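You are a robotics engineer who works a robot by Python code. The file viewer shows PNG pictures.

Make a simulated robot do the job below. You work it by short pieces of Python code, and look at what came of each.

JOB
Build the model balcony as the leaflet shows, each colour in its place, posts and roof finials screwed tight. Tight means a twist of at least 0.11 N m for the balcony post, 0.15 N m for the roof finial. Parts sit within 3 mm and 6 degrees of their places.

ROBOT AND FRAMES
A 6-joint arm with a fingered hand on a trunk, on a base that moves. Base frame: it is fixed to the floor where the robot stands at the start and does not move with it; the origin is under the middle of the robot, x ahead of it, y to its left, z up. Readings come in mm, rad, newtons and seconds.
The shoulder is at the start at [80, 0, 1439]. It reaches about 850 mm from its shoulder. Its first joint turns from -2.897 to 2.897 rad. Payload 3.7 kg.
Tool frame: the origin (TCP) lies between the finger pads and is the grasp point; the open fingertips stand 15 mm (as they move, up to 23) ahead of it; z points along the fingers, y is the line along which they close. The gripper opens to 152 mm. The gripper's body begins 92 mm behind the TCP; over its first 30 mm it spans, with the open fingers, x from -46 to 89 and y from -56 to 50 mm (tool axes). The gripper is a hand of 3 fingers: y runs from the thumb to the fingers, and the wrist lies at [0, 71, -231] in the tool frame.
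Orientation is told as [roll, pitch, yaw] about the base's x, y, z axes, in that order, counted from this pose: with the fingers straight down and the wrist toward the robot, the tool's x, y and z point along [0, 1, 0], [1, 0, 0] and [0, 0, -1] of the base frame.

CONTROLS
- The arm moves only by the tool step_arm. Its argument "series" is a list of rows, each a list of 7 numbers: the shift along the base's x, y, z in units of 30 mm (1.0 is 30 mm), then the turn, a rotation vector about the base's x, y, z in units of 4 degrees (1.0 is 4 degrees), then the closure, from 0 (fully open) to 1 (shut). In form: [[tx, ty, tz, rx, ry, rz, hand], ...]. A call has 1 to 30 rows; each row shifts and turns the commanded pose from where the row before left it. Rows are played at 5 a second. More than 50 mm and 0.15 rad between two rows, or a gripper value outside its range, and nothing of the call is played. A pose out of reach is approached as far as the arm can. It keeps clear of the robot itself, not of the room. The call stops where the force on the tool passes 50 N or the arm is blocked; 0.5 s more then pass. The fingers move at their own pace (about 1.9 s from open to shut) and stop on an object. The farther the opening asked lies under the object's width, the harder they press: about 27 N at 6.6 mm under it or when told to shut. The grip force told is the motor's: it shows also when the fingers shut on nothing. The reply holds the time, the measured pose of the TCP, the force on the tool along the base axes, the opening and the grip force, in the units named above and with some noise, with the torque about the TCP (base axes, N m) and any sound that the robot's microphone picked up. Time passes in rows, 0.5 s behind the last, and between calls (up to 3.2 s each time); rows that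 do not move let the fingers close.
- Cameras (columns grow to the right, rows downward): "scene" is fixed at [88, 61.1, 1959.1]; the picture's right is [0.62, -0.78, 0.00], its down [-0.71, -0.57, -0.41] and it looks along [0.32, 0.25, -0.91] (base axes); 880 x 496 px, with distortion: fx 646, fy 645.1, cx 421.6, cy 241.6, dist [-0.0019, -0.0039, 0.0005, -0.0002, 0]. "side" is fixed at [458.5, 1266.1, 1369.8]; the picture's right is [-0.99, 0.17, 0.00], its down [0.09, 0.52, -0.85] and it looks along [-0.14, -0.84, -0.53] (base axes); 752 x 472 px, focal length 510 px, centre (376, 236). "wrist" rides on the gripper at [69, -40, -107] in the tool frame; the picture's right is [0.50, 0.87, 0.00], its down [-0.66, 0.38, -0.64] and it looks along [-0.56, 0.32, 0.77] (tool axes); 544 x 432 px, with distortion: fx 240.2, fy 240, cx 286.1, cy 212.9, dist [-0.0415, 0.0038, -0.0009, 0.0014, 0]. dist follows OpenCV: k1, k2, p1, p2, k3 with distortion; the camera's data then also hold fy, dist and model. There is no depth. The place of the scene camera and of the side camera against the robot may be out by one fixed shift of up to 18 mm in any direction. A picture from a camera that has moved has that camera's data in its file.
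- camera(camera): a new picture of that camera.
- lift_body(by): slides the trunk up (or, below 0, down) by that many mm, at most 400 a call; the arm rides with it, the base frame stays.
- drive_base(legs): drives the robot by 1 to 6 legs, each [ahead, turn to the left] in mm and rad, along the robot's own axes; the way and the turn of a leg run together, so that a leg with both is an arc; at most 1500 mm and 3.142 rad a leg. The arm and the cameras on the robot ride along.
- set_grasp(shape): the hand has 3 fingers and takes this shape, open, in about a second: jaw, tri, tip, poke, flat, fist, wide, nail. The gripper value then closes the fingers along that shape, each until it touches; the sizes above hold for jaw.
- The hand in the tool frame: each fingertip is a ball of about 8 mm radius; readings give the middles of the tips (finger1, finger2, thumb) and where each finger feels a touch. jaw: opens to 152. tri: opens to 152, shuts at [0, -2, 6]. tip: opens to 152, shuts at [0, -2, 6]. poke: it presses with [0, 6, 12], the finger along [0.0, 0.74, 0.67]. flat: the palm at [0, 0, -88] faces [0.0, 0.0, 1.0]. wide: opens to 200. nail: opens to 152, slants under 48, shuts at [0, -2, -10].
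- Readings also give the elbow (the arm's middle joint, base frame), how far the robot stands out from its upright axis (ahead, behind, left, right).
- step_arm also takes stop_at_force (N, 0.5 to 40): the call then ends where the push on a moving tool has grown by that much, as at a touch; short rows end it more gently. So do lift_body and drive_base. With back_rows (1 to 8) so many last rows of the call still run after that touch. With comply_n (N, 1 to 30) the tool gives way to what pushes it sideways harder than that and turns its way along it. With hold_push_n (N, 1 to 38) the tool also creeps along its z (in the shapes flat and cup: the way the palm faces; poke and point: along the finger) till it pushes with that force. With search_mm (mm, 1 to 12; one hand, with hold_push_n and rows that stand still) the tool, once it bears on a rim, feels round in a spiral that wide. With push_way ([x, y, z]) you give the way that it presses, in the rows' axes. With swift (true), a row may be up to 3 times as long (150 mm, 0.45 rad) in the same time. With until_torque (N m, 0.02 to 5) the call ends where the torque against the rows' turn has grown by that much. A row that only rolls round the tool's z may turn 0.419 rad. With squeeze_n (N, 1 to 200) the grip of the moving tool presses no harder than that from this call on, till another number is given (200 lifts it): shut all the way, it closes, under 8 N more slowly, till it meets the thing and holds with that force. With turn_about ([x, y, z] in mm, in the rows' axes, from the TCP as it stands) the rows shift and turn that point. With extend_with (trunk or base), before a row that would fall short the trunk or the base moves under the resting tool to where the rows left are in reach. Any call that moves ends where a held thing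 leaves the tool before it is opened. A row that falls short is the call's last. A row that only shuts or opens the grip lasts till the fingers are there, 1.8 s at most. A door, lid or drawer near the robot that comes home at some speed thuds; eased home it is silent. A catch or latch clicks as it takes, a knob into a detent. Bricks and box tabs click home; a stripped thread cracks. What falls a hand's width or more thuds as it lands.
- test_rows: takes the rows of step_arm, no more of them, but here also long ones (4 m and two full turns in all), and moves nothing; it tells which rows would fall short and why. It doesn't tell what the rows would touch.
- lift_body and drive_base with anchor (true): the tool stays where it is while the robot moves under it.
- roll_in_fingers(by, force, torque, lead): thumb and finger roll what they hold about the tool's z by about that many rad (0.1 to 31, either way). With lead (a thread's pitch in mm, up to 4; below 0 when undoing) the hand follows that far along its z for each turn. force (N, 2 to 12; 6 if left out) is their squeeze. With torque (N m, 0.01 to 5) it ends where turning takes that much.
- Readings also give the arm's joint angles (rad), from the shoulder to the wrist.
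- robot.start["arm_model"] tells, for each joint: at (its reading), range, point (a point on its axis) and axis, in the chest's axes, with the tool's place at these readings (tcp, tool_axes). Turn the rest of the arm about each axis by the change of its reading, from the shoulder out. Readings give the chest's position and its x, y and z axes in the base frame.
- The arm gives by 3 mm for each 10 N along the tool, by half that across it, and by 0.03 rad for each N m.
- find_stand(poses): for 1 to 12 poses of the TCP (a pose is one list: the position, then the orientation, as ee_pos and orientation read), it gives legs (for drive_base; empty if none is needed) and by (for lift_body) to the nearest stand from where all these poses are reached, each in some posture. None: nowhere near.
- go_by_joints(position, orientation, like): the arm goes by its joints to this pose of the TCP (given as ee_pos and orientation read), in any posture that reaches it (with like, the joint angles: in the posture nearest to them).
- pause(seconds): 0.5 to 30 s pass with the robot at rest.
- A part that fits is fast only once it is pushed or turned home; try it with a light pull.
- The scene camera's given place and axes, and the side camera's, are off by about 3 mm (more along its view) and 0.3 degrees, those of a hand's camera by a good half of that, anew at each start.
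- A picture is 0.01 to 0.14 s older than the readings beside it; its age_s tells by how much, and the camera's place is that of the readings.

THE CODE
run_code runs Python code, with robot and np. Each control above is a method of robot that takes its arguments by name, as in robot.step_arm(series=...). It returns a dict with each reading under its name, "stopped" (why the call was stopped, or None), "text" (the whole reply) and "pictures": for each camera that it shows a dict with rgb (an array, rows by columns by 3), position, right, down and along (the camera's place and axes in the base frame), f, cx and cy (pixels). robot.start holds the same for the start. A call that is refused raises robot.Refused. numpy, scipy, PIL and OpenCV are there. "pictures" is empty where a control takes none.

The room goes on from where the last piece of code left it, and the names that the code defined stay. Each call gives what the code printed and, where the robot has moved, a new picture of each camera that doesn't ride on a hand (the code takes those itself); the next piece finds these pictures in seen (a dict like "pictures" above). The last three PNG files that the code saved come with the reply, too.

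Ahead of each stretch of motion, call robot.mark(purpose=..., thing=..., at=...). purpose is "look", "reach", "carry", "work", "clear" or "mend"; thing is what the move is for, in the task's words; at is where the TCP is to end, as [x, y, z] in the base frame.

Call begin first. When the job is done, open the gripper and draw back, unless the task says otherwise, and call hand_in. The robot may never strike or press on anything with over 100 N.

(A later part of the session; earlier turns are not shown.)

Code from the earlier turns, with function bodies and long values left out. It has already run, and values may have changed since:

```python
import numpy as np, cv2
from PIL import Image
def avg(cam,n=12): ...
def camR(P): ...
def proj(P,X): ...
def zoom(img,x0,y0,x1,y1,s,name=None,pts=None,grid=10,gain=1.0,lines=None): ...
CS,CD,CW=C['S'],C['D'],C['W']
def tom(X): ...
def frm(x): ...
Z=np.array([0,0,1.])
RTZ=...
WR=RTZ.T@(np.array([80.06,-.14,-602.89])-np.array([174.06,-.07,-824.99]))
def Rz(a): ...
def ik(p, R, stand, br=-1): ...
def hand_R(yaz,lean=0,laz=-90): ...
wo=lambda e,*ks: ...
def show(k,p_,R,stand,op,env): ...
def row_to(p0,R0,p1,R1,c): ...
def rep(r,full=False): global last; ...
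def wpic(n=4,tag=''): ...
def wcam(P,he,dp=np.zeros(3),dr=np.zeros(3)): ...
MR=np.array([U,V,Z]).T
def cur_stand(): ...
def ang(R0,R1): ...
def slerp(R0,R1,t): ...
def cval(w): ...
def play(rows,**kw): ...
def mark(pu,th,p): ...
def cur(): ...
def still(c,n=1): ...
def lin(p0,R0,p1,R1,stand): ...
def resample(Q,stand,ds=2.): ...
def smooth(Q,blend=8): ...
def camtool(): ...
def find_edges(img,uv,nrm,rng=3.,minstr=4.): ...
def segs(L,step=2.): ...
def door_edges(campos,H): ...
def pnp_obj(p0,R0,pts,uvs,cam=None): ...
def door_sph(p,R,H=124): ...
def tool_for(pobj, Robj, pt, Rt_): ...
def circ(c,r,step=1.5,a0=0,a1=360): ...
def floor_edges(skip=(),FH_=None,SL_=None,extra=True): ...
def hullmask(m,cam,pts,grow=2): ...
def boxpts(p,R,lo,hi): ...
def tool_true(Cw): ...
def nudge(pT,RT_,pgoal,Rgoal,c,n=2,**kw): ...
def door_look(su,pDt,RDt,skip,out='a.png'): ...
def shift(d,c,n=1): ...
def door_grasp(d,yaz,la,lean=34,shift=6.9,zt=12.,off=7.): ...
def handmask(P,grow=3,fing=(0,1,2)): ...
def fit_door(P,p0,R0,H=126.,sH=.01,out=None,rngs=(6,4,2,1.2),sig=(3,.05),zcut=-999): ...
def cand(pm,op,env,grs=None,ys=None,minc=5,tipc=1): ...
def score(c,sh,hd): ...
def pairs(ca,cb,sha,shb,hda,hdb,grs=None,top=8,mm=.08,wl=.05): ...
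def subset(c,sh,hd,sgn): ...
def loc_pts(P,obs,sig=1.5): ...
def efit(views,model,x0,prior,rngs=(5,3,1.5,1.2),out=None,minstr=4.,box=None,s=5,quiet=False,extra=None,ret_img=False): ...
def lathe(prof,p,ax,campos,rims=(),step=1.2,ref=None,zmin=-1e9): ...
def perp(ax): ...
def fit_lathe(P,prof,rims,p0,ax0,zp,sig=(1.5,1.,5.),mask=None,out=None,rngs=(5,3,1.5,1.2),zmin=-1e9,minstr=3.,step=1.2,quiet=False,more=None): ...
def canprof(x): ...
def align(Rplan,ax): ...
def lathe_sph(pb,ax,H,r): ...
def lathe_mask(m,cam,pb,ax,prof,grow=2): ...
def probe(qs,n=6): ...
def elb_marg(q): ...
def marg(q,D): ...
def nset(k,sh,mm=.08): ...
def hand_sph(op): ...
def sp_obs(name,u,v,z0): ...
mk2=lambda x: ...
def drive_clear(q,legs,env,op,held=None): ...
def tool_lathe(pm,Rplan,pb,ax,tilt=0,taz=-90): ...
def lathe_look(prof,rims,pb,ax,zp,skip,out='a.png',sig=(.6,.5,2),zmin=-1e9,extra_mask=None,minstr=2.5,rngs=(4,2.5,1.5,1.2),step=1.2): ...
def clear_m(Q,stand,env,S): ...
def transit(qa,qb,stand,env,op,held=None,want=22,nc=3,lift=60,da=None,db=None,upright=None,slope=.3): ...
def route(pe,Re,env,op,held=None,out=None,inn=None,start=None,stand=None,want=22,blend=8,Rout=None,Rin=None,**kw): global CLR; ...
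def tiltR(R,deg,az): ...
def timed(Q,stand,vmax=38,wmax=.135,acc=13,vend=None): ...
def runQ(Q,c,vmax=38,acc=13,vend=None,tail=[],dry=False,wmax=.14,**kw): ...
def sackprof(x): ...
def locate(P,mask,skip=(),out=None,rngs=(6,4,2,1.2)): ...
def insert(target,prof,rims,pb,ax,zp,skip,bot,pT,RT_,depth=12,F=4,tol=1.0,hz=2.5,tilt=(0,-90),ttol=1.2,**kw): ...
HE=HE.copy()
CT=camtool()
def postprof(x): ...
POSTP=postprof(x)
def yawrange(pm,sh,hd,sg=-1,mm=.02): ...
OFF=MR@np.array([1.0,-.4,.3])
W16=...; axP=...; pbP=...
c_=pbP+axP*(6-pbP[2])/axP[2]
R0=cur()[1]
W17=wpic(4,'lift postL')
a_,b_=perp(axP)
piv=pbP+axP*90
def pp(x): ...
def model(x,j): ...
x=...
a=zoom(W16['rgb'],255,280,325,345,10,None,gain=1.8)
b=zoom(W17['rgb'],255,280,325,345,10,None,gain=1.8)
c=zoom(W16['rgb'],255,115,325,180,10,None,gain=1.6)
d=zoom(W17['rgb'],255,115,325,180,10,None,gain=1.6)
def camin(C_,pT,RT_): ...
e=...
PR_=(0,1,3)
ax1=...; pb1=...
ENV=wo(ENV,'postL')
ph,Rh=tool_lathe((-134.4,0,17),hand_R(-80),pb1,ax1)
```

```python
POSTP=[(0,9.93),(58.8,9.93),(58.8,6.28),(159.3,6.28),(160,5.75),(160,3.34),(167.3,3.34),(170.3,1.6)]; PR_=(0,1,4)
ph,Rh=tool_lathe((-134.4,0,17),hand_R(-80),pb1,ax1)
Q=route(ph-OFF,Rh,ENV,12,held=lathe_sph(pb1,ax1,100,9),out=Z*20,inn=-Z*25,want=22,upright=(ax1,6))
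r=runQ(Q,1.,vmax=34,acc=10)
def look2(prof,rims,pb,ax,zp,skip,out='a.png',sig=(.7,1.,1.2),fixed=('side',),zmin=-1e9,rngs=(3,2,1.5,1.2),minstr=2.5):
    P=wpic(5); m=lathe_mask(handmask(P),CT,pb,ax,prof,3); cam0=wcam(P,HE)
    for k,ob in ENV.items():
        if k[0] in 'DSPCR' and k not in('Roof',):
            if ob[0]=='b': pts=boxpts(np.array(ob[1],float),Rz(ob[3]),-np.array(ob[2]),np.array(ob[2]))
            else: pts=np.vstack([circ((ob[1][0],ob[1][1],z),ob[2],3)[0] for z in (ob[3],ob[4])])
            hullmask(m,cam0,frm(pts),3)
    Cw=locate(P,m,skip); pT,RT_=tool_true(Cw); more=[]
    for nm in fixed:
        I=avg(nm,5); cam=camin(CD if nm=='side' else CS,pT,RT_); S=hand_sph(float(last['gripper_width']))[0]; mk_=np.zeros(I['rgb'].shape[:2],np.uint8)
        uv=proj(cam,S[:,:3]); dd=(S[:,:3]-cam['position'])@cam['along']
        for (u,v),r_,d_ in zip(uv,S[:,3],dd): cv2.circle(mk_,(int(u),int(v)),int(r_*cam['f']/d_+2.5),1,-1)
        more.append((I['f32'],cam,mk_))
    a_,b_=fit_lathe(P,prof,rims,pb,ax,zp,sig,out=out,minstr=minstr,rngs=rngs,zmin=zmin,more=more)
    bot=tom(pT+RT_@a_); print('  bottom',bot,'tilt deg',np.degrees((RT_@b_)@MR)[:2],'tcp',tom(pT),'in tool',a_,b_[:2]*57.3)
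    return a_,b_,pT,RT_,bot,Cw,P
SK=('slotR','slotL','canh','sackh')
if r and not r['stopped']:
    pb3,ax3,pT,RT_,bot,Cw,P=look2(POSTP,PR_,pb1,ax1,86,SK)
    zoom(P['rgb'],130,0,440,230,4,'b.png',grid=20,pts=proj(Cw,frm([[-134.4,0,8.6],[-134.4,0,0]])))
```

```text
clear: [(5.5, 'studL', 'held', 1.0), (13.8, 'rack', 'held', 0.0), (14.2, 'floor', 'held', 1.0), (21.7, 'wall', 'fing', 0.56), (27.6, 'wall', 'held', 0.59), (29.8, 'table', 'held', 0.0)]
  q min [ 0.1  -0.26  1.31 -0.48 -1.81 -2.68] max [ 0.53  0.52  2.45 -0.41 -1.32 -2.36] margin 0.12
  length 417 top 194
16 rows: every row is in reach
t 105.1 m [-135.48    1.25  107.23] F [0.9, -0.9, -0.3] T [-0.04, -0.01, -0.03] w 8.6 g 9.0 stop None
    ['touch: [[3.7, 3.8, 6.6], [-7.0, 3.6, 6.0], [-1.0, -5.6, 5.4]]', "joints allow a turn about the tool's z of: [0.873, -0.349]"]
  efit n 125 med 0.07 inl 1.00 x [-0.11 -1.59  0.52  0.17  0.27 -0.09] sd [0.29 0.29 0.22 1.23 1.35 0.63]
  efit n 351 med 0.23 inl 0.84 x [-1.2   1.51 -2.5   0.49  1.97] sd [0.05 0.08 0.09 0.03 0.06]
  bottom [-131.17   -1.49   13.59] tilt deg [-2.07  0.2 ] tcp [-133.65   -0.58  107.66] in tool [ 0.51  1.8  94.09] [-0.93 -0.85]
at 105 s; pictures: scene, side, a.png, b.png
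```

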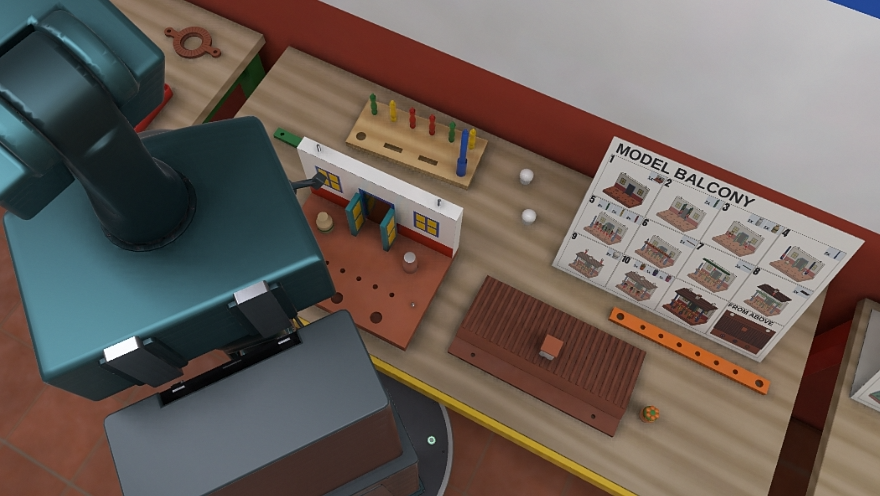

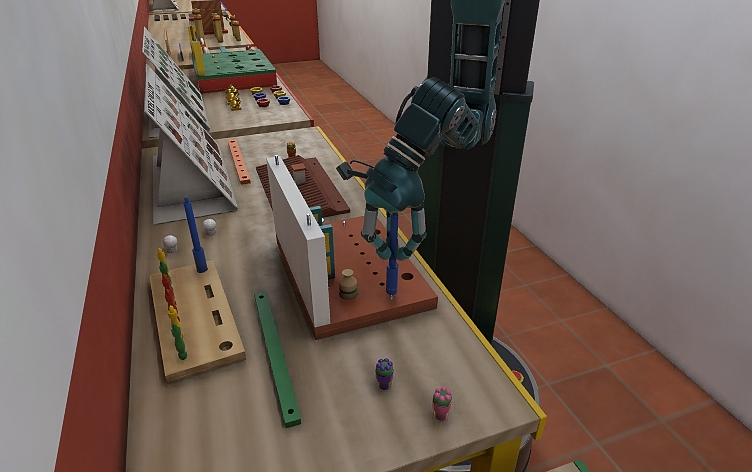

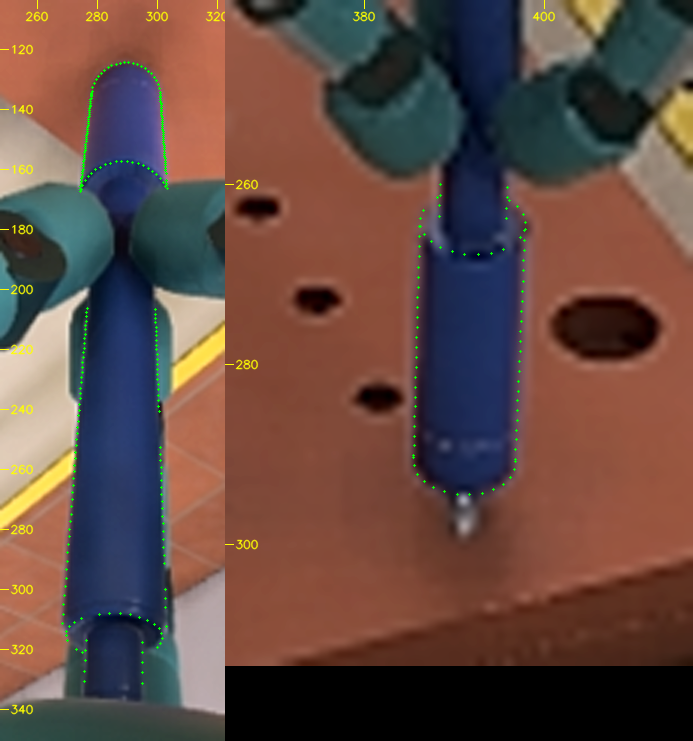

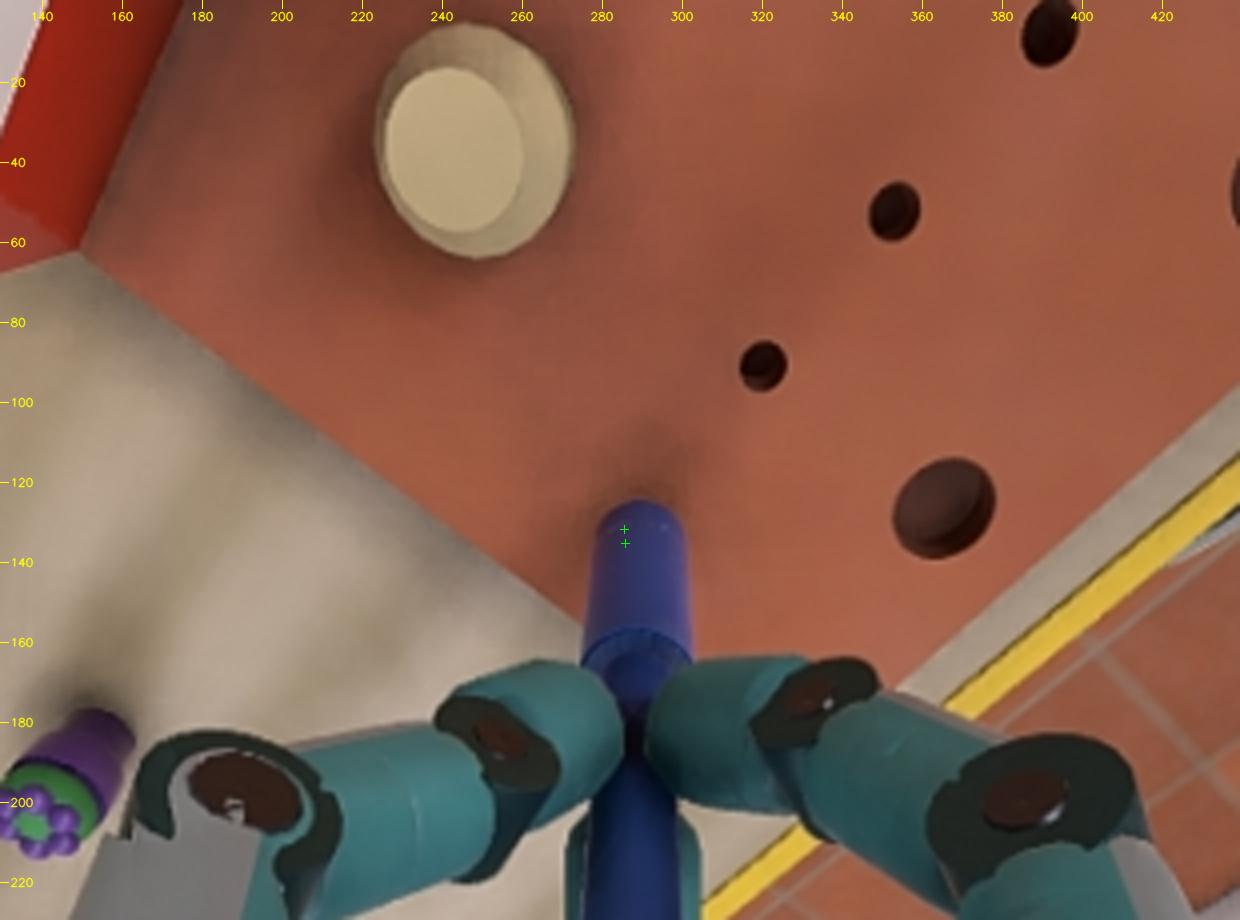

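```python
import inspect
pb4,ax4,pT,RT_,bot,Cw,P=look2(POSTP,PR_,pb3,ax3,90,SK)
I=avg('side',6)
c=proj(CD,frm([-134.4,0,40]))[0]; print(c)
zoom(I['rgb'],int(c[0]-60),int(c[1]-70),int(c[0]+60),int(c[1]+40),7,'b.png',pts=proj(CD,frm([[-134.4,0,8.6],[-134.4,0,0],list(bot)])))
Image.fromarray(P['rgb']).resize((1088,864),Image.LANCZOS).save('c.png')
print(last['text'])
```

```text
efit n 125 med 0.07 inl 1.00 x [-0.11 -1.59  0.51  0.16  0.28 -0.08] sd [0.29 0.29 0.22 1.23 1.35 0.63]
  efit n 352 med 0.23 inl 0.84 x [-0.06  0.11 -0.13 -0.03  0.06] sd [0.05 0.08 0.09 0.03 0.06]
  bottom [-131.18   -1.5    13.45] tilt deg [-2.13  0.17] tcp [-133.64   -0.58  107.65] in tool [ 0.5   1.81 94.22] [-0.99 -0.82]
[391.27 280.  ]
time_s: 105.1
ee_pos: [318.0, 577.3, 893.8]
orientation: [0.021, 0.005, -2.773]
force: [0.9, -0.9, -0.3]
ft_torque: [-0.04, -0.01, -0.03]
gripper_width: 8.6
grasp_force: 9.0
shape: tip
fingertips: [[9.4, 5.7, 6.3], [-11.7, 7.0, 6.0], [0.2, -10.5, 5.7]]
touch: [[3.7, 3.8, 6.6], [-7.0, 3.6, 6.0], [-1.0, -5.6, 5.4]]
joint angles: [0.11, -0.262, 0.0, 2.349, -0.414, -1.508, -2.602]
elbow: [119.2, 349.3, 1024.9]
joints allow a turn about the tool's z of: [0.873, -0.349]
trunk travel left (down, up): [-725.0, 115.0]
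robot x, y, heading: [113.2, 323.1, 1.126]
stands out: [373.0, 268.0, 304.0, 304.0]
chest position: [113.2, 320.2, 1364.2]
chest axes: [[0.432, 0.9019, 0.0001], [-0.9019, 0.432, 0.0], [0.0, -0.0001, 1.0]]
at 105 s; pictures: a.png, b.png, c.png
```

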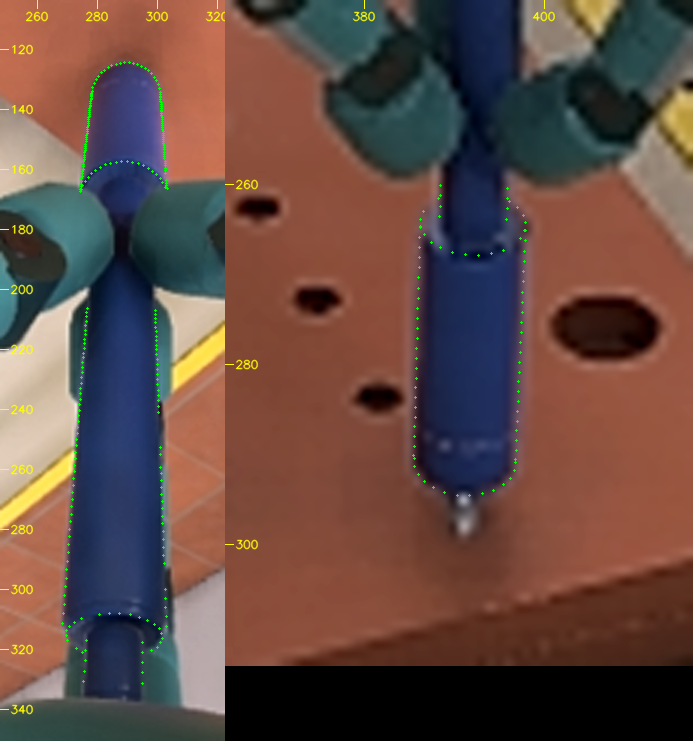

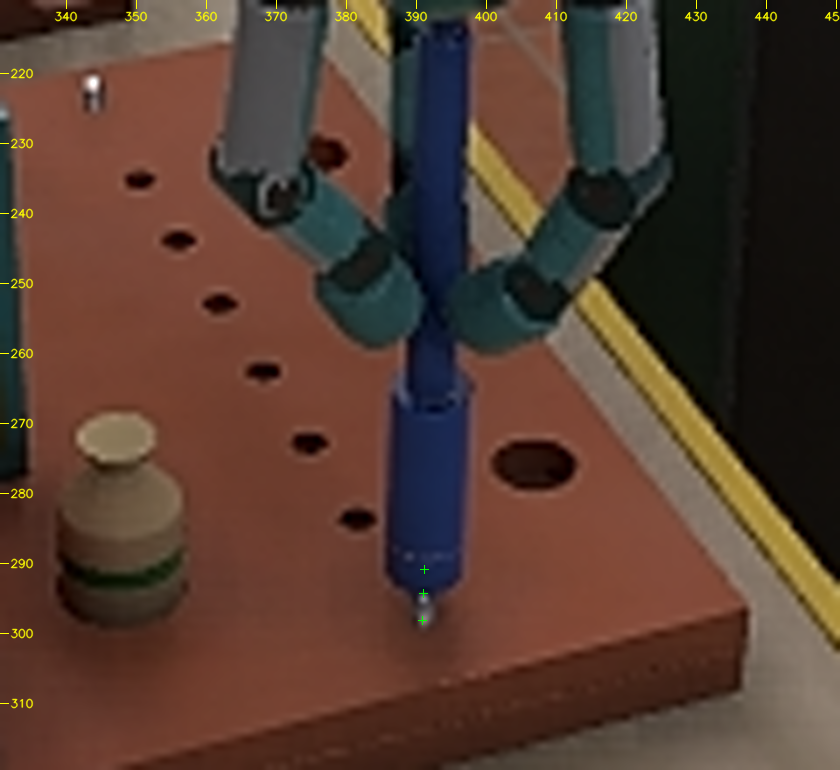

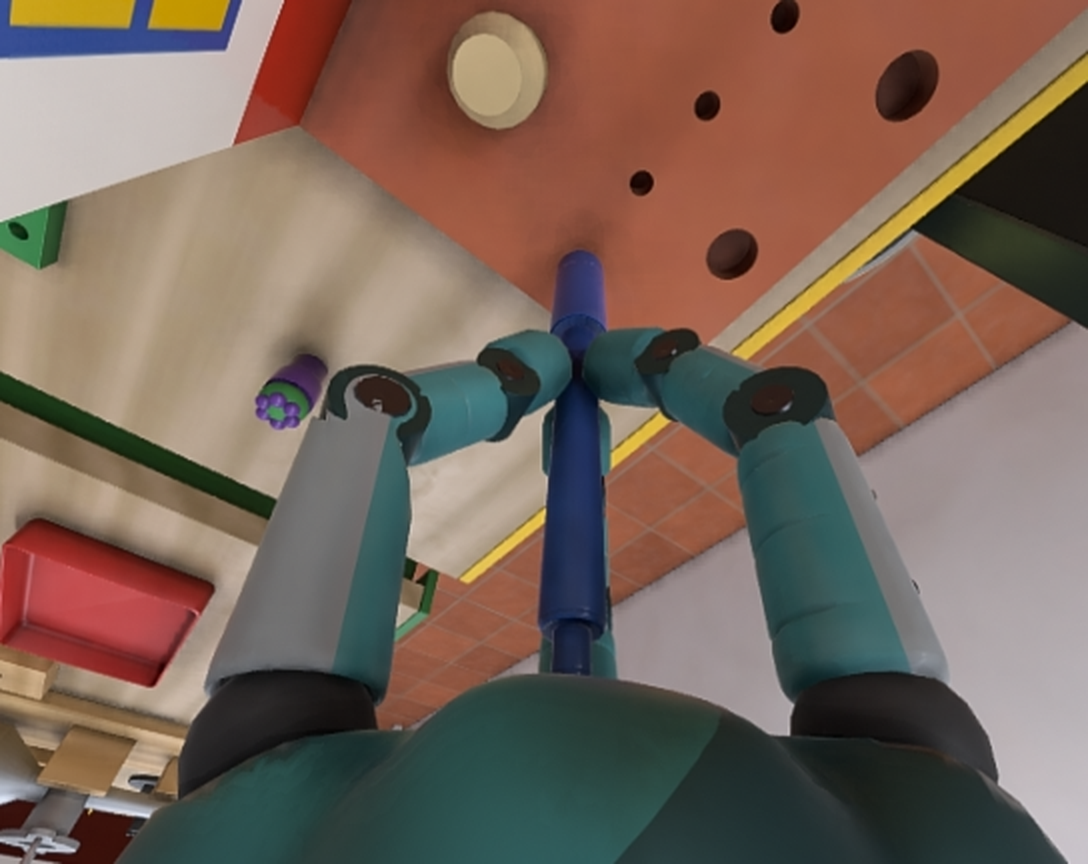

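```python
pgo,Rgo=tool_lathe((-134.4,0,11.0),RT_,pb4,ax4)
print(tom(pgo),np.degrees(ang(RT_,Rgo)), np.degrees(Rgo[:,2]@MR)[:2])
mark('carry','balcony post',pgo-Z*3)
nudge(pT,RT_,pgo,Rgo,1.,3)
pb4,ax4,pT,RT_,bot,Cw,P=look2(POSTP,PR_,pb4,ax4,90,SK)
I=avg('side',6)
c=proj(CD,frm([-134.4,0,40]))[0]
zoom(I['rgb'],int(c[0]-40),int(c[1]-40),int(c[0]+40),int(c[1]+30),10,'b.png',pts=proj(CD,frm([[-134.4,0,8.6],[-134.4,0,0],list(bot)])))
print(last['text'])
```

```text
[-133.36    0.65  105.23] 2.137354250185562 [-1.11  0.64]
t 106.2 m [-136.13    1.08  105.63] F [-0.1, -0.2, -0.8] T [0.02, -0.02, 0.0] w 8.3 g 8.6 stop None
    ['touch: [[4.0, 4.4, 5.5], [-7.3, 4.2, 5.8], [-1.3, -5.3, 6.1]]', "joints allow a turn about the tool's z of: [0.873, -0.349]"]
  efit n 123 med 0.09 inl 1.00 x [ 0.36 -1.85 -0.48  0.32  0.36 -0.74] sd [0.29 0.28 0.22 1.22 1.35 0.63]
  efit n 355 med 0.24 inl 0.84 x [ 0.06 -0.15 -0.08  0.23 -0.17] sd [0.04 0.08 0.09 0.03 0.06]
  bottom [-135.52    0.3    10.88] tilt deg [-0.01 -0.05] tcp [-134.65    0.76  105.19] in tool [ 0.38  2.1  94.3 ] [-0.82 -1.04]
time_s: 106.2
ee_pos: [317.7, 577.9, 892.2]
orientation: [-0.013, 0.021, -2.768]
force: [-0.1, -0.2, -0.8]
ft_torque: [0.02, -0.02, 0.0]
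gripper_width: 8.3
grasp_force: 8.6
shape: tip
fingertips: [[9.4, 5.7, 6.3], [-11.7, 7.0, 6.0], [0.2, -10.5, 5.7]]
touch: [[4.0, 4.4, 5.5], [-7.3, 4.2, 5.8], [-1.3, -5.3, 6.1]]
joint angles: [0.134, -0.284, 0.0, 2.354, -0.384, -1.454, -2.599]
elbow: [115.1, 339.8, 1027.4]
joints allow a turn about the tool's z of: [0.873, -0.349]
trunk travel left (down, up): [-725.0, 115.0]
robot x, y, heading: [113.2, 323.1, 1.126]
stands out: [371.0, 268.0, 304.0, 304.0]
chest position: [113.2, 320.3, 1364.2]
chest axes: [[0.4321, 0.9018, 0.0001], [-0.9018, 0.4321, 0.0], [0.0, -0.0001, 1.0]]
at 106 s; pictures: scene, side, a.png, b.png
```

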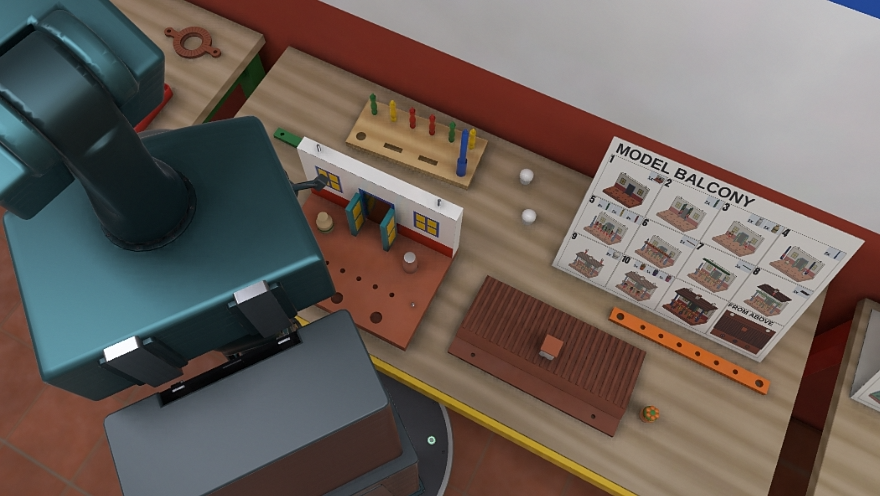

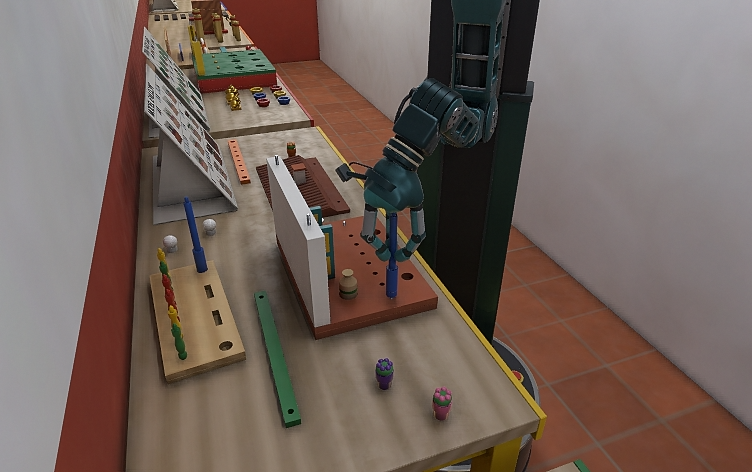

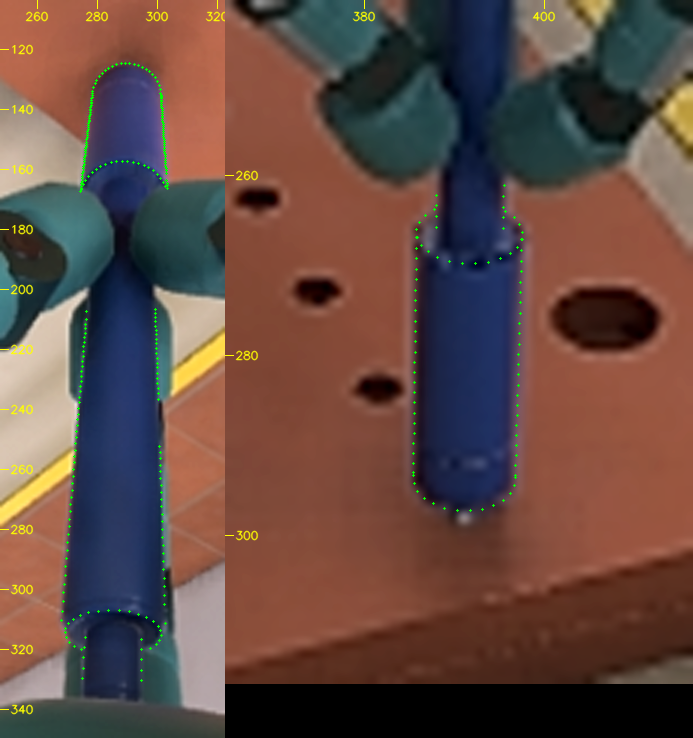

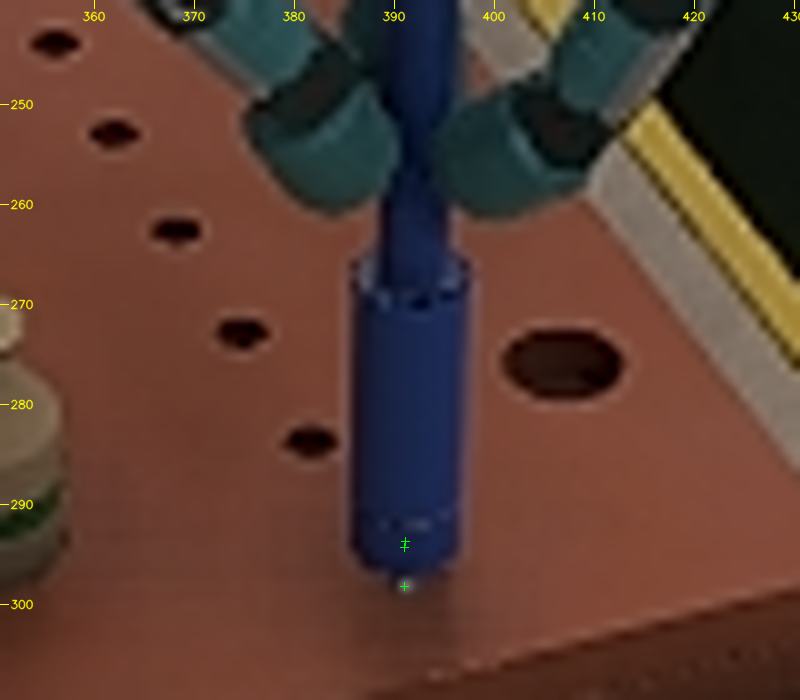

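```python
err=np.array([-134.4-bot[0],-bot[1],0])
r=play(shift(MR@err-Z*.4,1.)+shift(-Z*10,1.,8),stop_at_force=3)
pb5,ax5,pT,RT_,bot,Cw,P=look2(POSTP,PR_,pb4,ax4,90,SK)
print(last['text'])
```

```text
t 108.6 m [-134.24    2.84   98.43] F [0.8, 0.1, 0.7] T [0.0, 0.04, 0.0] w 9.0 g 11.4 stop stopped in row 9: the force on the tool changed by as much as was asked; the commanded pose now lies on the row's line, as far along as the tool got
    ['touch: [[5.3, 3.9, 6.0], [-6.3, 4.5, 5.3], [-0.8, -5.1, 5.3]]', "joints allow a turn about the tool's z of: [0.873, -0.349]", "stopped in row 9: the force on the tool changed by as much as was asked; the commanded pose now lies on the row's line, as far along as the tool got"]
  efit n 124 med 0.07 inl 1.00 x [ 0.47 -2.53  0.6  -0.57  0.28 -0.13] sd [0.27 0.27 0.21 1.2  1.34 0.62]
  efit n 354 med 0.24 inl 0.84 x [-0.08 -0.25  0.62  0.24 -0.35] sd [0.04 0.08 0.09 0.03 0.06]
  bottom [-134.37   -0.11    4.15] tilt deg [0.27 0.25] tcp [-133.33    0.87   97.85] in tool [ 0.07  2.55 93.68] [-0.47 -1.29]
time_s: 108.6
ee_pos: [319.8, 576.4, 885.0]
orientation: [-0.013, 0.023, -2.768]
force: [0.8, 0.1, 0.7]
ft_torque: [0.0, 0.04, 0.0]
gripper_width: 9.0
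grasp_force: 11.4
shape: tip
fingertips: [[9.8, 5.9, 5.5], [-12.4, 8.0, 5.6], [0.2, -10.5, 5.7]]
touch: [[5.3, 3.9, 6.0], [-6.3, 4.5, 5.3], [-0.8, -5.1, 5.3]]
joint angles: [0.14, -0.295, 0.0, 2.332, -0.382, -1.422, -2.592]
elbow: [111.3, 340.1, 1029.0]
joints allow a turn about the tool's z of: [0.873, -0.349]
trunk travel left (down, up): [-725.0, 115.0]
robot x, y, heading: [113.2, 323.1, 1.126]
stands out: [370.0, 268.0, 304.0, 304.0]
chest position: [113.1, 320.2, 1364.2]
chest axes: [[0.4321, 0.9018, 0.0002], [-0.9018, 0.4321, 0.0], [-0.0001, -0.0001, 1.0]]
stopped in row 9: the force on the tool changed by as much as was asked; the commanded pose now lies on the row's line, as far along as the tool got
at 109 s; pictures: scene, side, a.png
```

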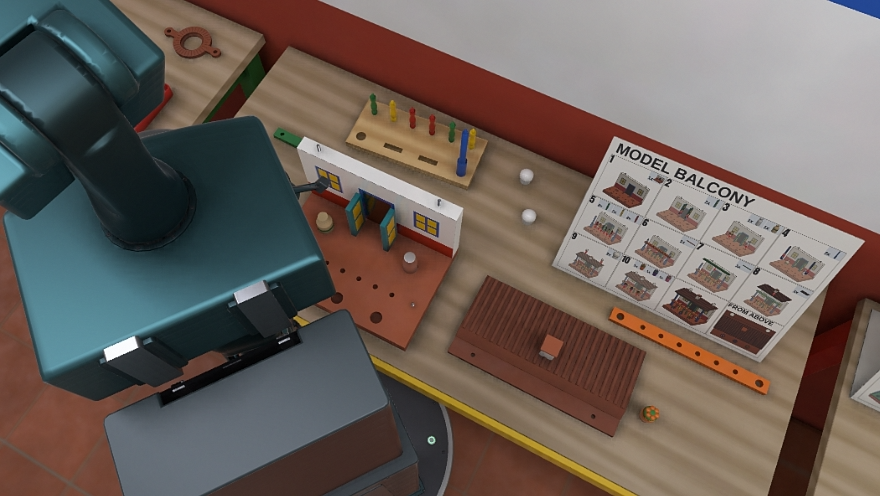

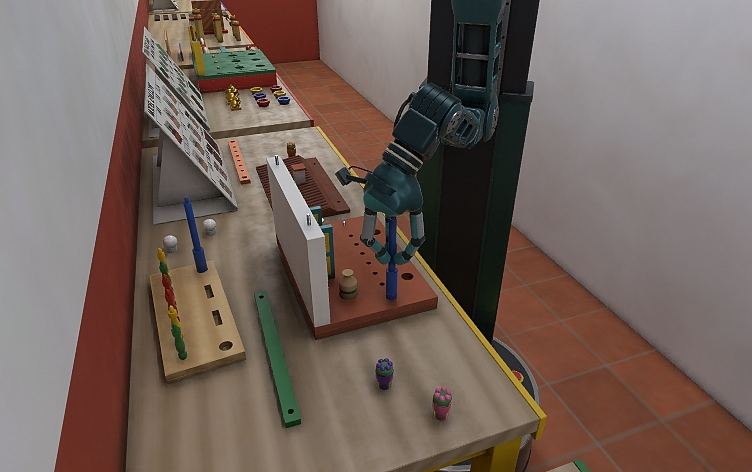

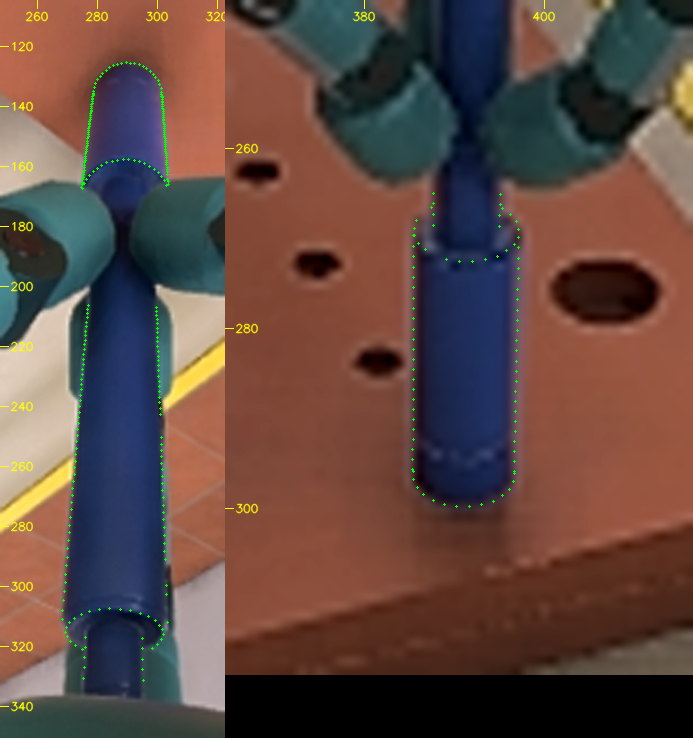

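```python
mark('work','balcony post',np.array(last['ee_pos'])-Z*4)
r=robot.roll_in_fingers(by=31,force=6,torque=0.17,lead=1.0); rep(r,True)
pb5,ax5,pT,RT_,bot,Cw,P=look2(POSTP,PR_,pb5,ax5,90,SK)
```

```text
time_s: 174.5
ee_pos: [318.4, 576.8, 882.0]
orientation: [-0.039, 0.009, 2.97]
force: [0.1, 0.0, 0.5]
mean force: [-0.87, -0.34, 0.0]
ft_torque: [-0.05, -0.01, 0.04]
gripper_width: 17.0
grasp_force: 0.0
shape: tip
fingertips: [[14.8, 8.5, 6.7], [-14.5, 7.7, 6.3], [-0.2, -15.8, 5.9]]
joint angles: [0.038, -0.213, 0.0, 2.255, -0.66, -1.714, -2.08]
elbow: [127.9, 360.8, 1022.8]
trunk travel left (down, up): [-725.0, 115.0]
robot x, y, heading: [113.2, 323.1, 1.126]
stands out: [368.0, 268.0, 304.0, 304.0]
chest position: [113.2, 320.4, 1364.2]
chest axes: [[0.432, 0.9019, 0.0], [-0.9019, 0.432, 0.0], [0.0, 0.0, 1.0]]
fingers rolled: 5.236
strokes: 10
  efit n 76 med 0.07 inl 1.00 x [-0.2  -2.68  0.3  -0.46  0.   -0.24] sd [0.29 0.3  0.24 1.46 1.43 0.89]
  efit n 382 med 0.20 inl 0.87 x [-0.62 -0.88  1.76 -0.56  1.14] sd [0.04 0.07 0.07 0.03 0.05]
  bottom [-134.91   -0.08    2.22] tilt deg [0.76 0.16] tcp [-133.44    1.24   94.14] in tool [ 2.73  2.25 91.88] [-1.61 -0.73]
at 175 s; pictures: scene, side, a.png
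```

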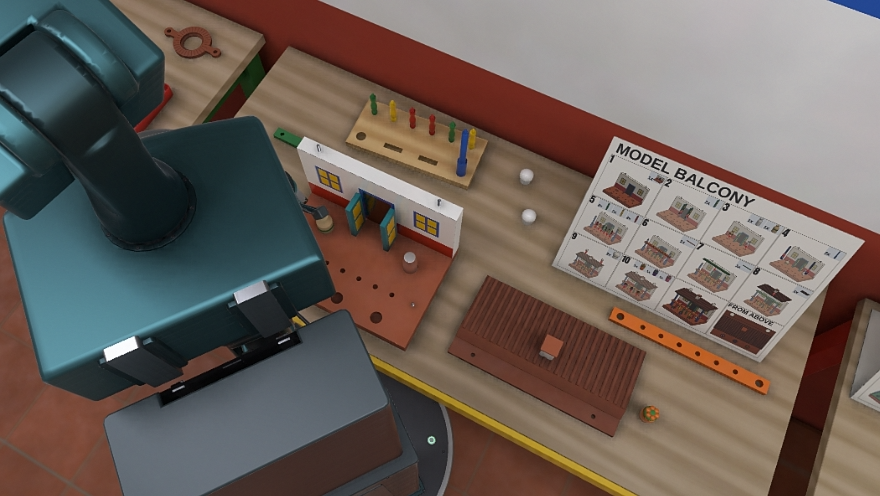

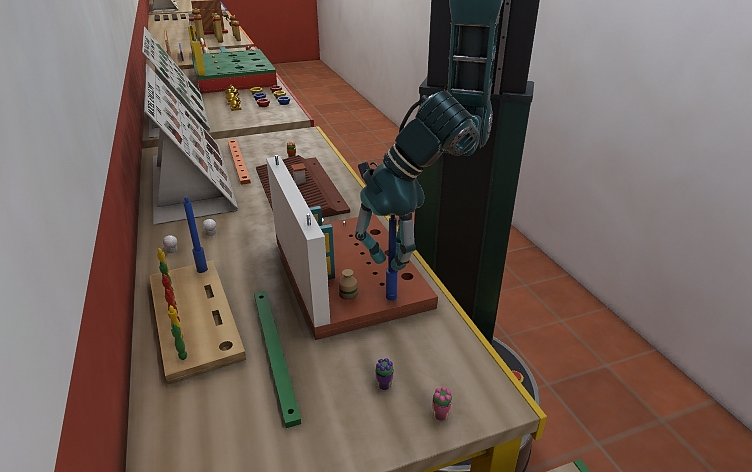

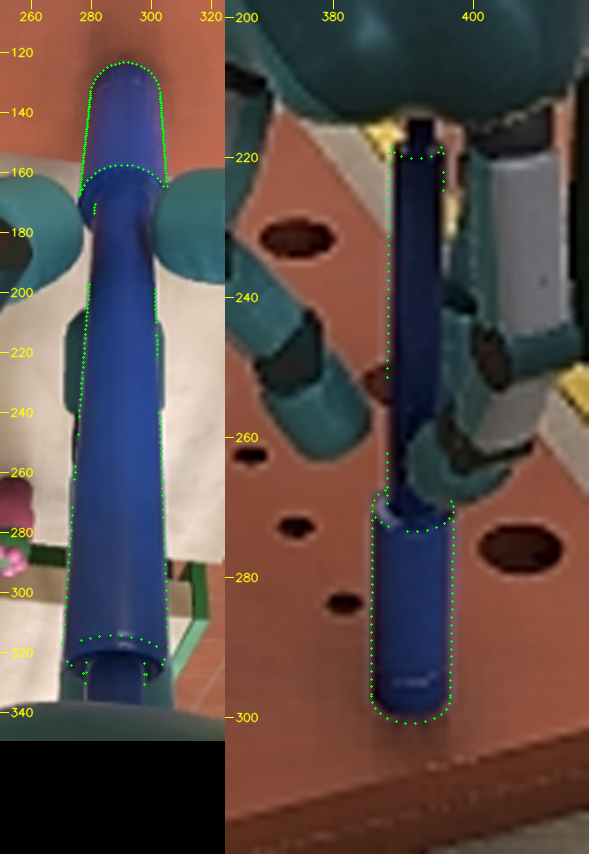

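```python
pbn=RT_.T@(frm([-134.4,0,3.3])-pT); axn=RT_.T@Z
pb5,ax5,pT,RT_,bot,Cw,P=look2(POSTP,PR_,pbn,axn,0,SK,sig=(.7,2,1.),rngs=(5,3,2,1.5,1.2))
print(r.keys()); print(r['stopped'])
Image.fromarray(P['rgb']).resize((1088,864),Image.LANCZOS).save('c.png')
I=avg('side',10)
c=proj(CD,frm([-134.4,0,40]))[0]
zoom(I['rgb'],int(c[0]-30),int(c[1]-20),int(c[0]+30),int(c[1]+30),14,'b.png',lines=[proj(CD,frm(circ((-134.4,0,0),9.93,1)[0]))])
```

```text
efit n 76 med 0.07 inl 1.00 x [-0.2  -2.68  0.3  -0.46 -0.   -0.26] sd [0.29 0.3  0.24 1.46 1.43 0.89]
  efit n 380 med 0.20 inl 0.89 x [ 0.05 -0.09  0.09  0.2  -0.24] sd [0.04 0.06 0.07 0.03 0.05]
  bottom [-134.29    0.01    3.39] tilt deg [0.29 0.1 ] tcp [-133.44    1.24   94.14] in tool [ 3.23  1.93 90.68] [-2.02 -0.5 ]
dict_keys(['stopped', 'text', 'time_s', 'ee_pos', 'orientation', 'force', 'mean force', 'ft_torque', 'gripper_width', 'grasp_force', 'shape', 'fingertips', 'joint angles', 'elbow', 'trunk travel left (down, up)', 'robot x, y, heading', 'stands out', 'chest position', 'chest axes', 'fingers rolled', 'strokes', 'pictures'])
None
at 175 s; pictures: a.png, c.png, b.png
```

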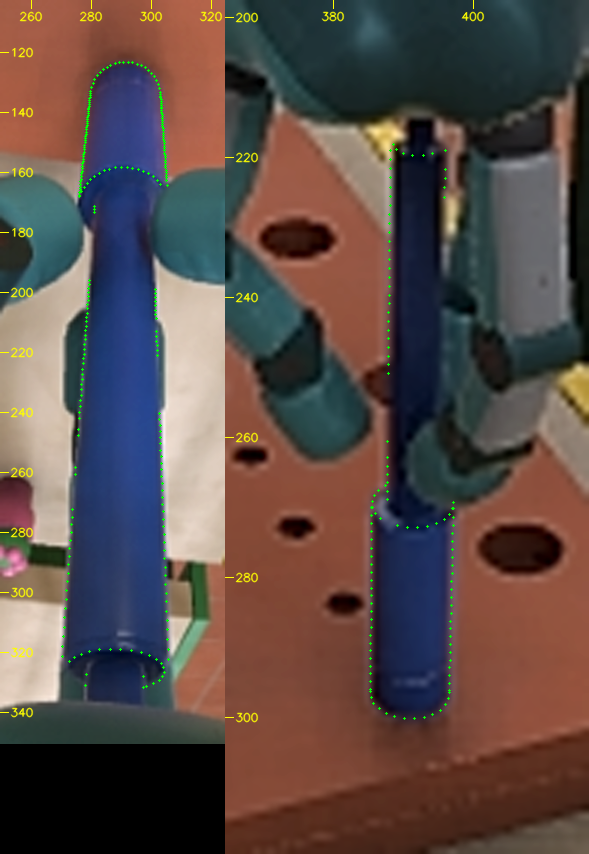

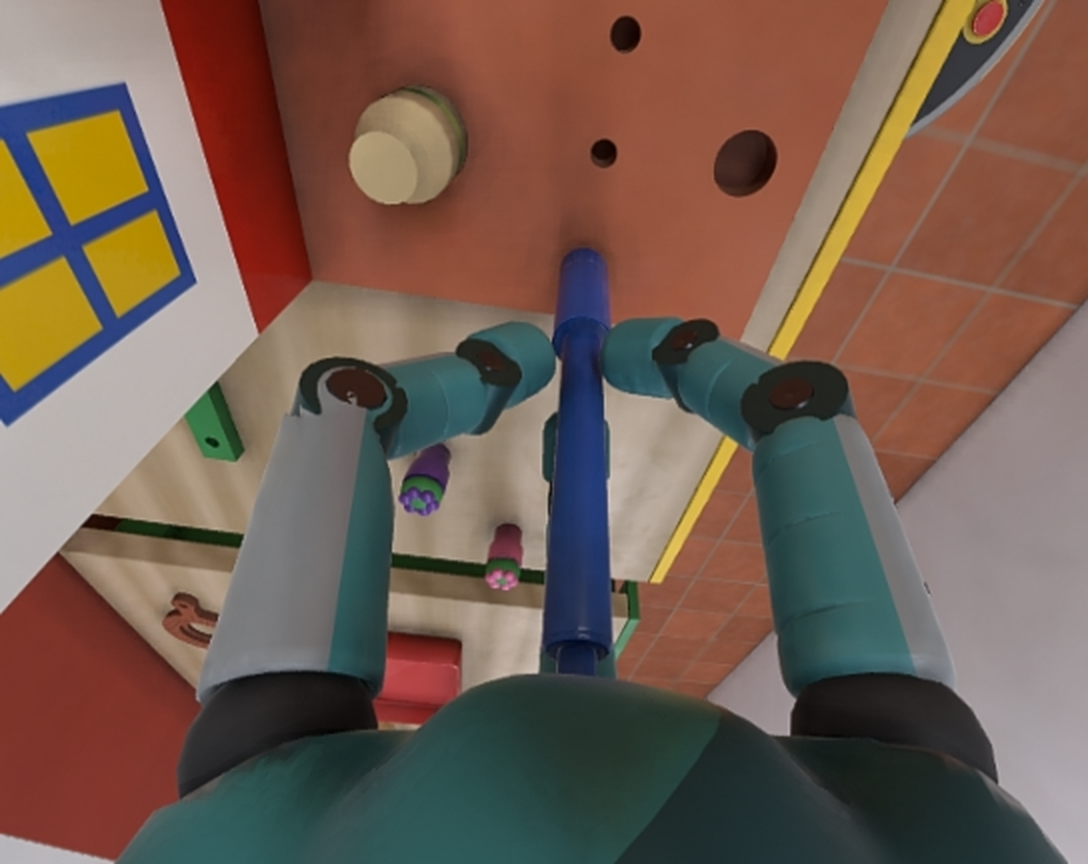

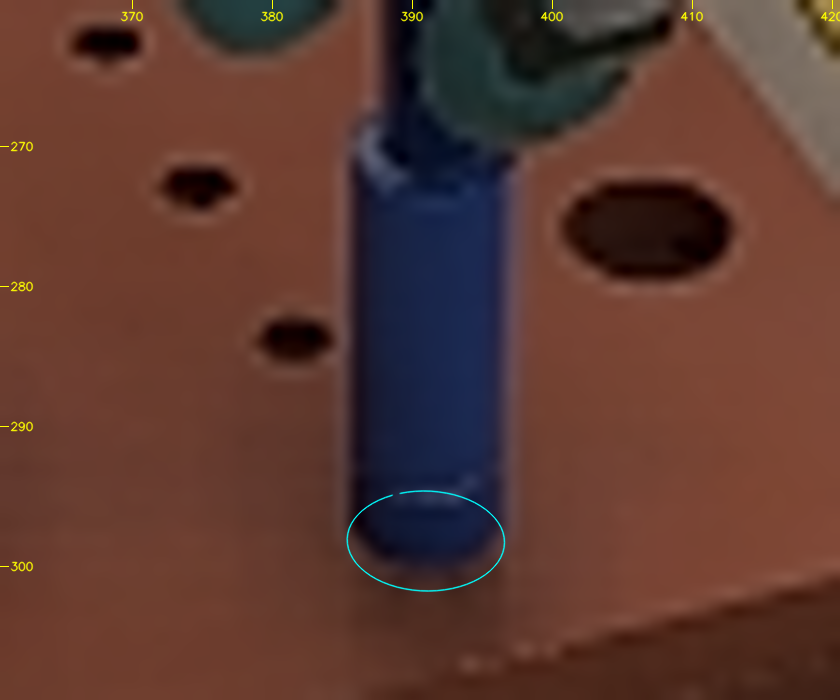

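```python
print(WR, RTZ)
sh,hd=cur_stand(); print(tom(sh),np.degrees(hd))
def rng_txt(ys):
    if len(ys)==0: return '-'
    s_=set(ys); runs=[]
    for y in ys:
        if ((y-2+180)%360-180) not in s_:
            n=0
            while ((y+2*n+2+180)%360-180) in s_ and n<180: n+=1
            runs.append((int(y),int(y+2*n),2*n))
    return runs
for name,pm in (('L',(-134.4,0,88)),('R',(134.4,0,88)),('Llow',(-134.4,0,80)),('fL',(-119.2,132.3,195)),('fR',(119.2,132.3,195))):
    print(name)
    for dz in (-150,-100,-50,0,40,80,115):
        print('   dz',dz,rng_txt(yawrange(pm,sh+Z*dz,hd,-1)),rng_txt(yawrange(pm,sh+Z*dz,hd,1)))
```

```text
[  -0.07   70.75 -230.56] [[ 0.    0.77  0.64]
 [ 1.    0.    0.  ]
 [ 0.    0.64 -0.77]]
[  11.84 -202.24  577.63] 64.40610102092674
L
   dz -150 - -
   dz -100 - -
   dz -50 [(-118, -64, 54)] [(-44, 8, 52)]
   dz 0 [(-132, -62, 70)] [(-46, 24, 70)]
   dz 40 [(-142, -80, 62)] [(-38, 34, 72)]
   dz 80 [(-154, -86, 68)] [(-32, 46, 78)]
   dz 115 [(-166, -82, 84)] [(-36, 58, 94)]
R
   dz -150 - -
   dz -100 - -
   dz -50 [(176, 230, 54)] [(-112, -60, 52)]
   dz 0 [(162, 230, 68)] [(-114, -44, 70)]
   dz 40 [(152, 232, 80)] [(-114, -34, 80)]
   dz 80 [(140, 232, 92)] [(-114, -22, 92)]
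   dz 115 [(128, 232, 104)] [(-116, -10, 106)]
Llow
   dz -150 - -
   dz -100 [(-100, -92, 8)] [(-16, -8, 8)]
   dz -50 [(-120, -64, 56)] [(-44, 12, 56)]
   dz 0 [(-134, -62, 72)] [(-46, 26, 72)]
   dz 40 [(-144, -82, 62)] [(-36, 36, 72)]
   dz 80 [(-156, -84, 72)] [(-34, 48, 82)]
   dz 115 [(-168, -80, 88)] [(-38, 60, 98)]
fL
   dz -150 - -
   dz -100 - -
   dz -50 [(-84, -84, 0)] -
   dz 0 [(-124, -82, 42)] [(-56, -14, 42)]
   dz 40 [(-138, -80, 58)] [(-58, 0, 58)]
   dz 80 [(-148, -78, 70)] [(-58, 12, 70)]
   dz 115 [(-158, -78, 80)] [(-60, 22, 82)]
fR
   dz -150 - -
   dz -100 - -
   dz -50 - -
   dz 0 [(-162, -120, 42)] [(-94, -54, 40)]
   dz 40 [(-176, -118, 58)] [(-96, -40, 56)]
   dz 80 [(172, 242, 70)] [(-98, -28, 70)]
   dz 115 [(164, 244, 80)] [(-98, -20, 78)]
at 175 s; pictures: none, as the robot has not moved
```

```python
def yaz_of(R): y=R[:,1]@MR; return np.degrees(np.arctan2(y[1],y[0]))
def ease(n):
    w=np.ones(n); w[0]=.6; w[-1]=.6; return w/w.sum()
def rollrows(deg,c,n,dz=0.,ax=None):
    ax=Z if ax is None else ax
    return [[0.,0.,float(dz*f/30)]+[float(x) for x in ax*deg*f/4]+[float(c)] for f in ease(n)]
y0=yaz_of(RT_); print('yaz',y0)
cO=cval(21)
Rg=hand_R(-65); pg=frm([-134.4,0,95.5])-Rg@np.array([0,.7,0])
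n=6; ws=np.r_[0,np.cumsum(np.ones(n)/n)]
back=[[float(x) for x in row_to(pT+(pg-pT)*ws[i],slerp(RT_,Rg,ws[i]),pT+(pg-pT)*ws[i+1],slerp(RT_,Rg,ws[i+1]),cO)] for i in range(n)]
rows=still(cO)+back+still(1.)+rollrows(-63,1.,6)
print(robot.test_rows(series=rows)['text'].split('\n')[0])
rows2=rows+still(cO)+rollrows(63,cO,5)+still(1.)+rollrows(-63,1.,6)
print(len(rows2),robot.test_rows(series=rows2)['text'].split('\n')[0])
```

```text
yaz -111.21634995438792
every row is in reach
27 every row is in reach
at 175 s; pictures: scene, side
```

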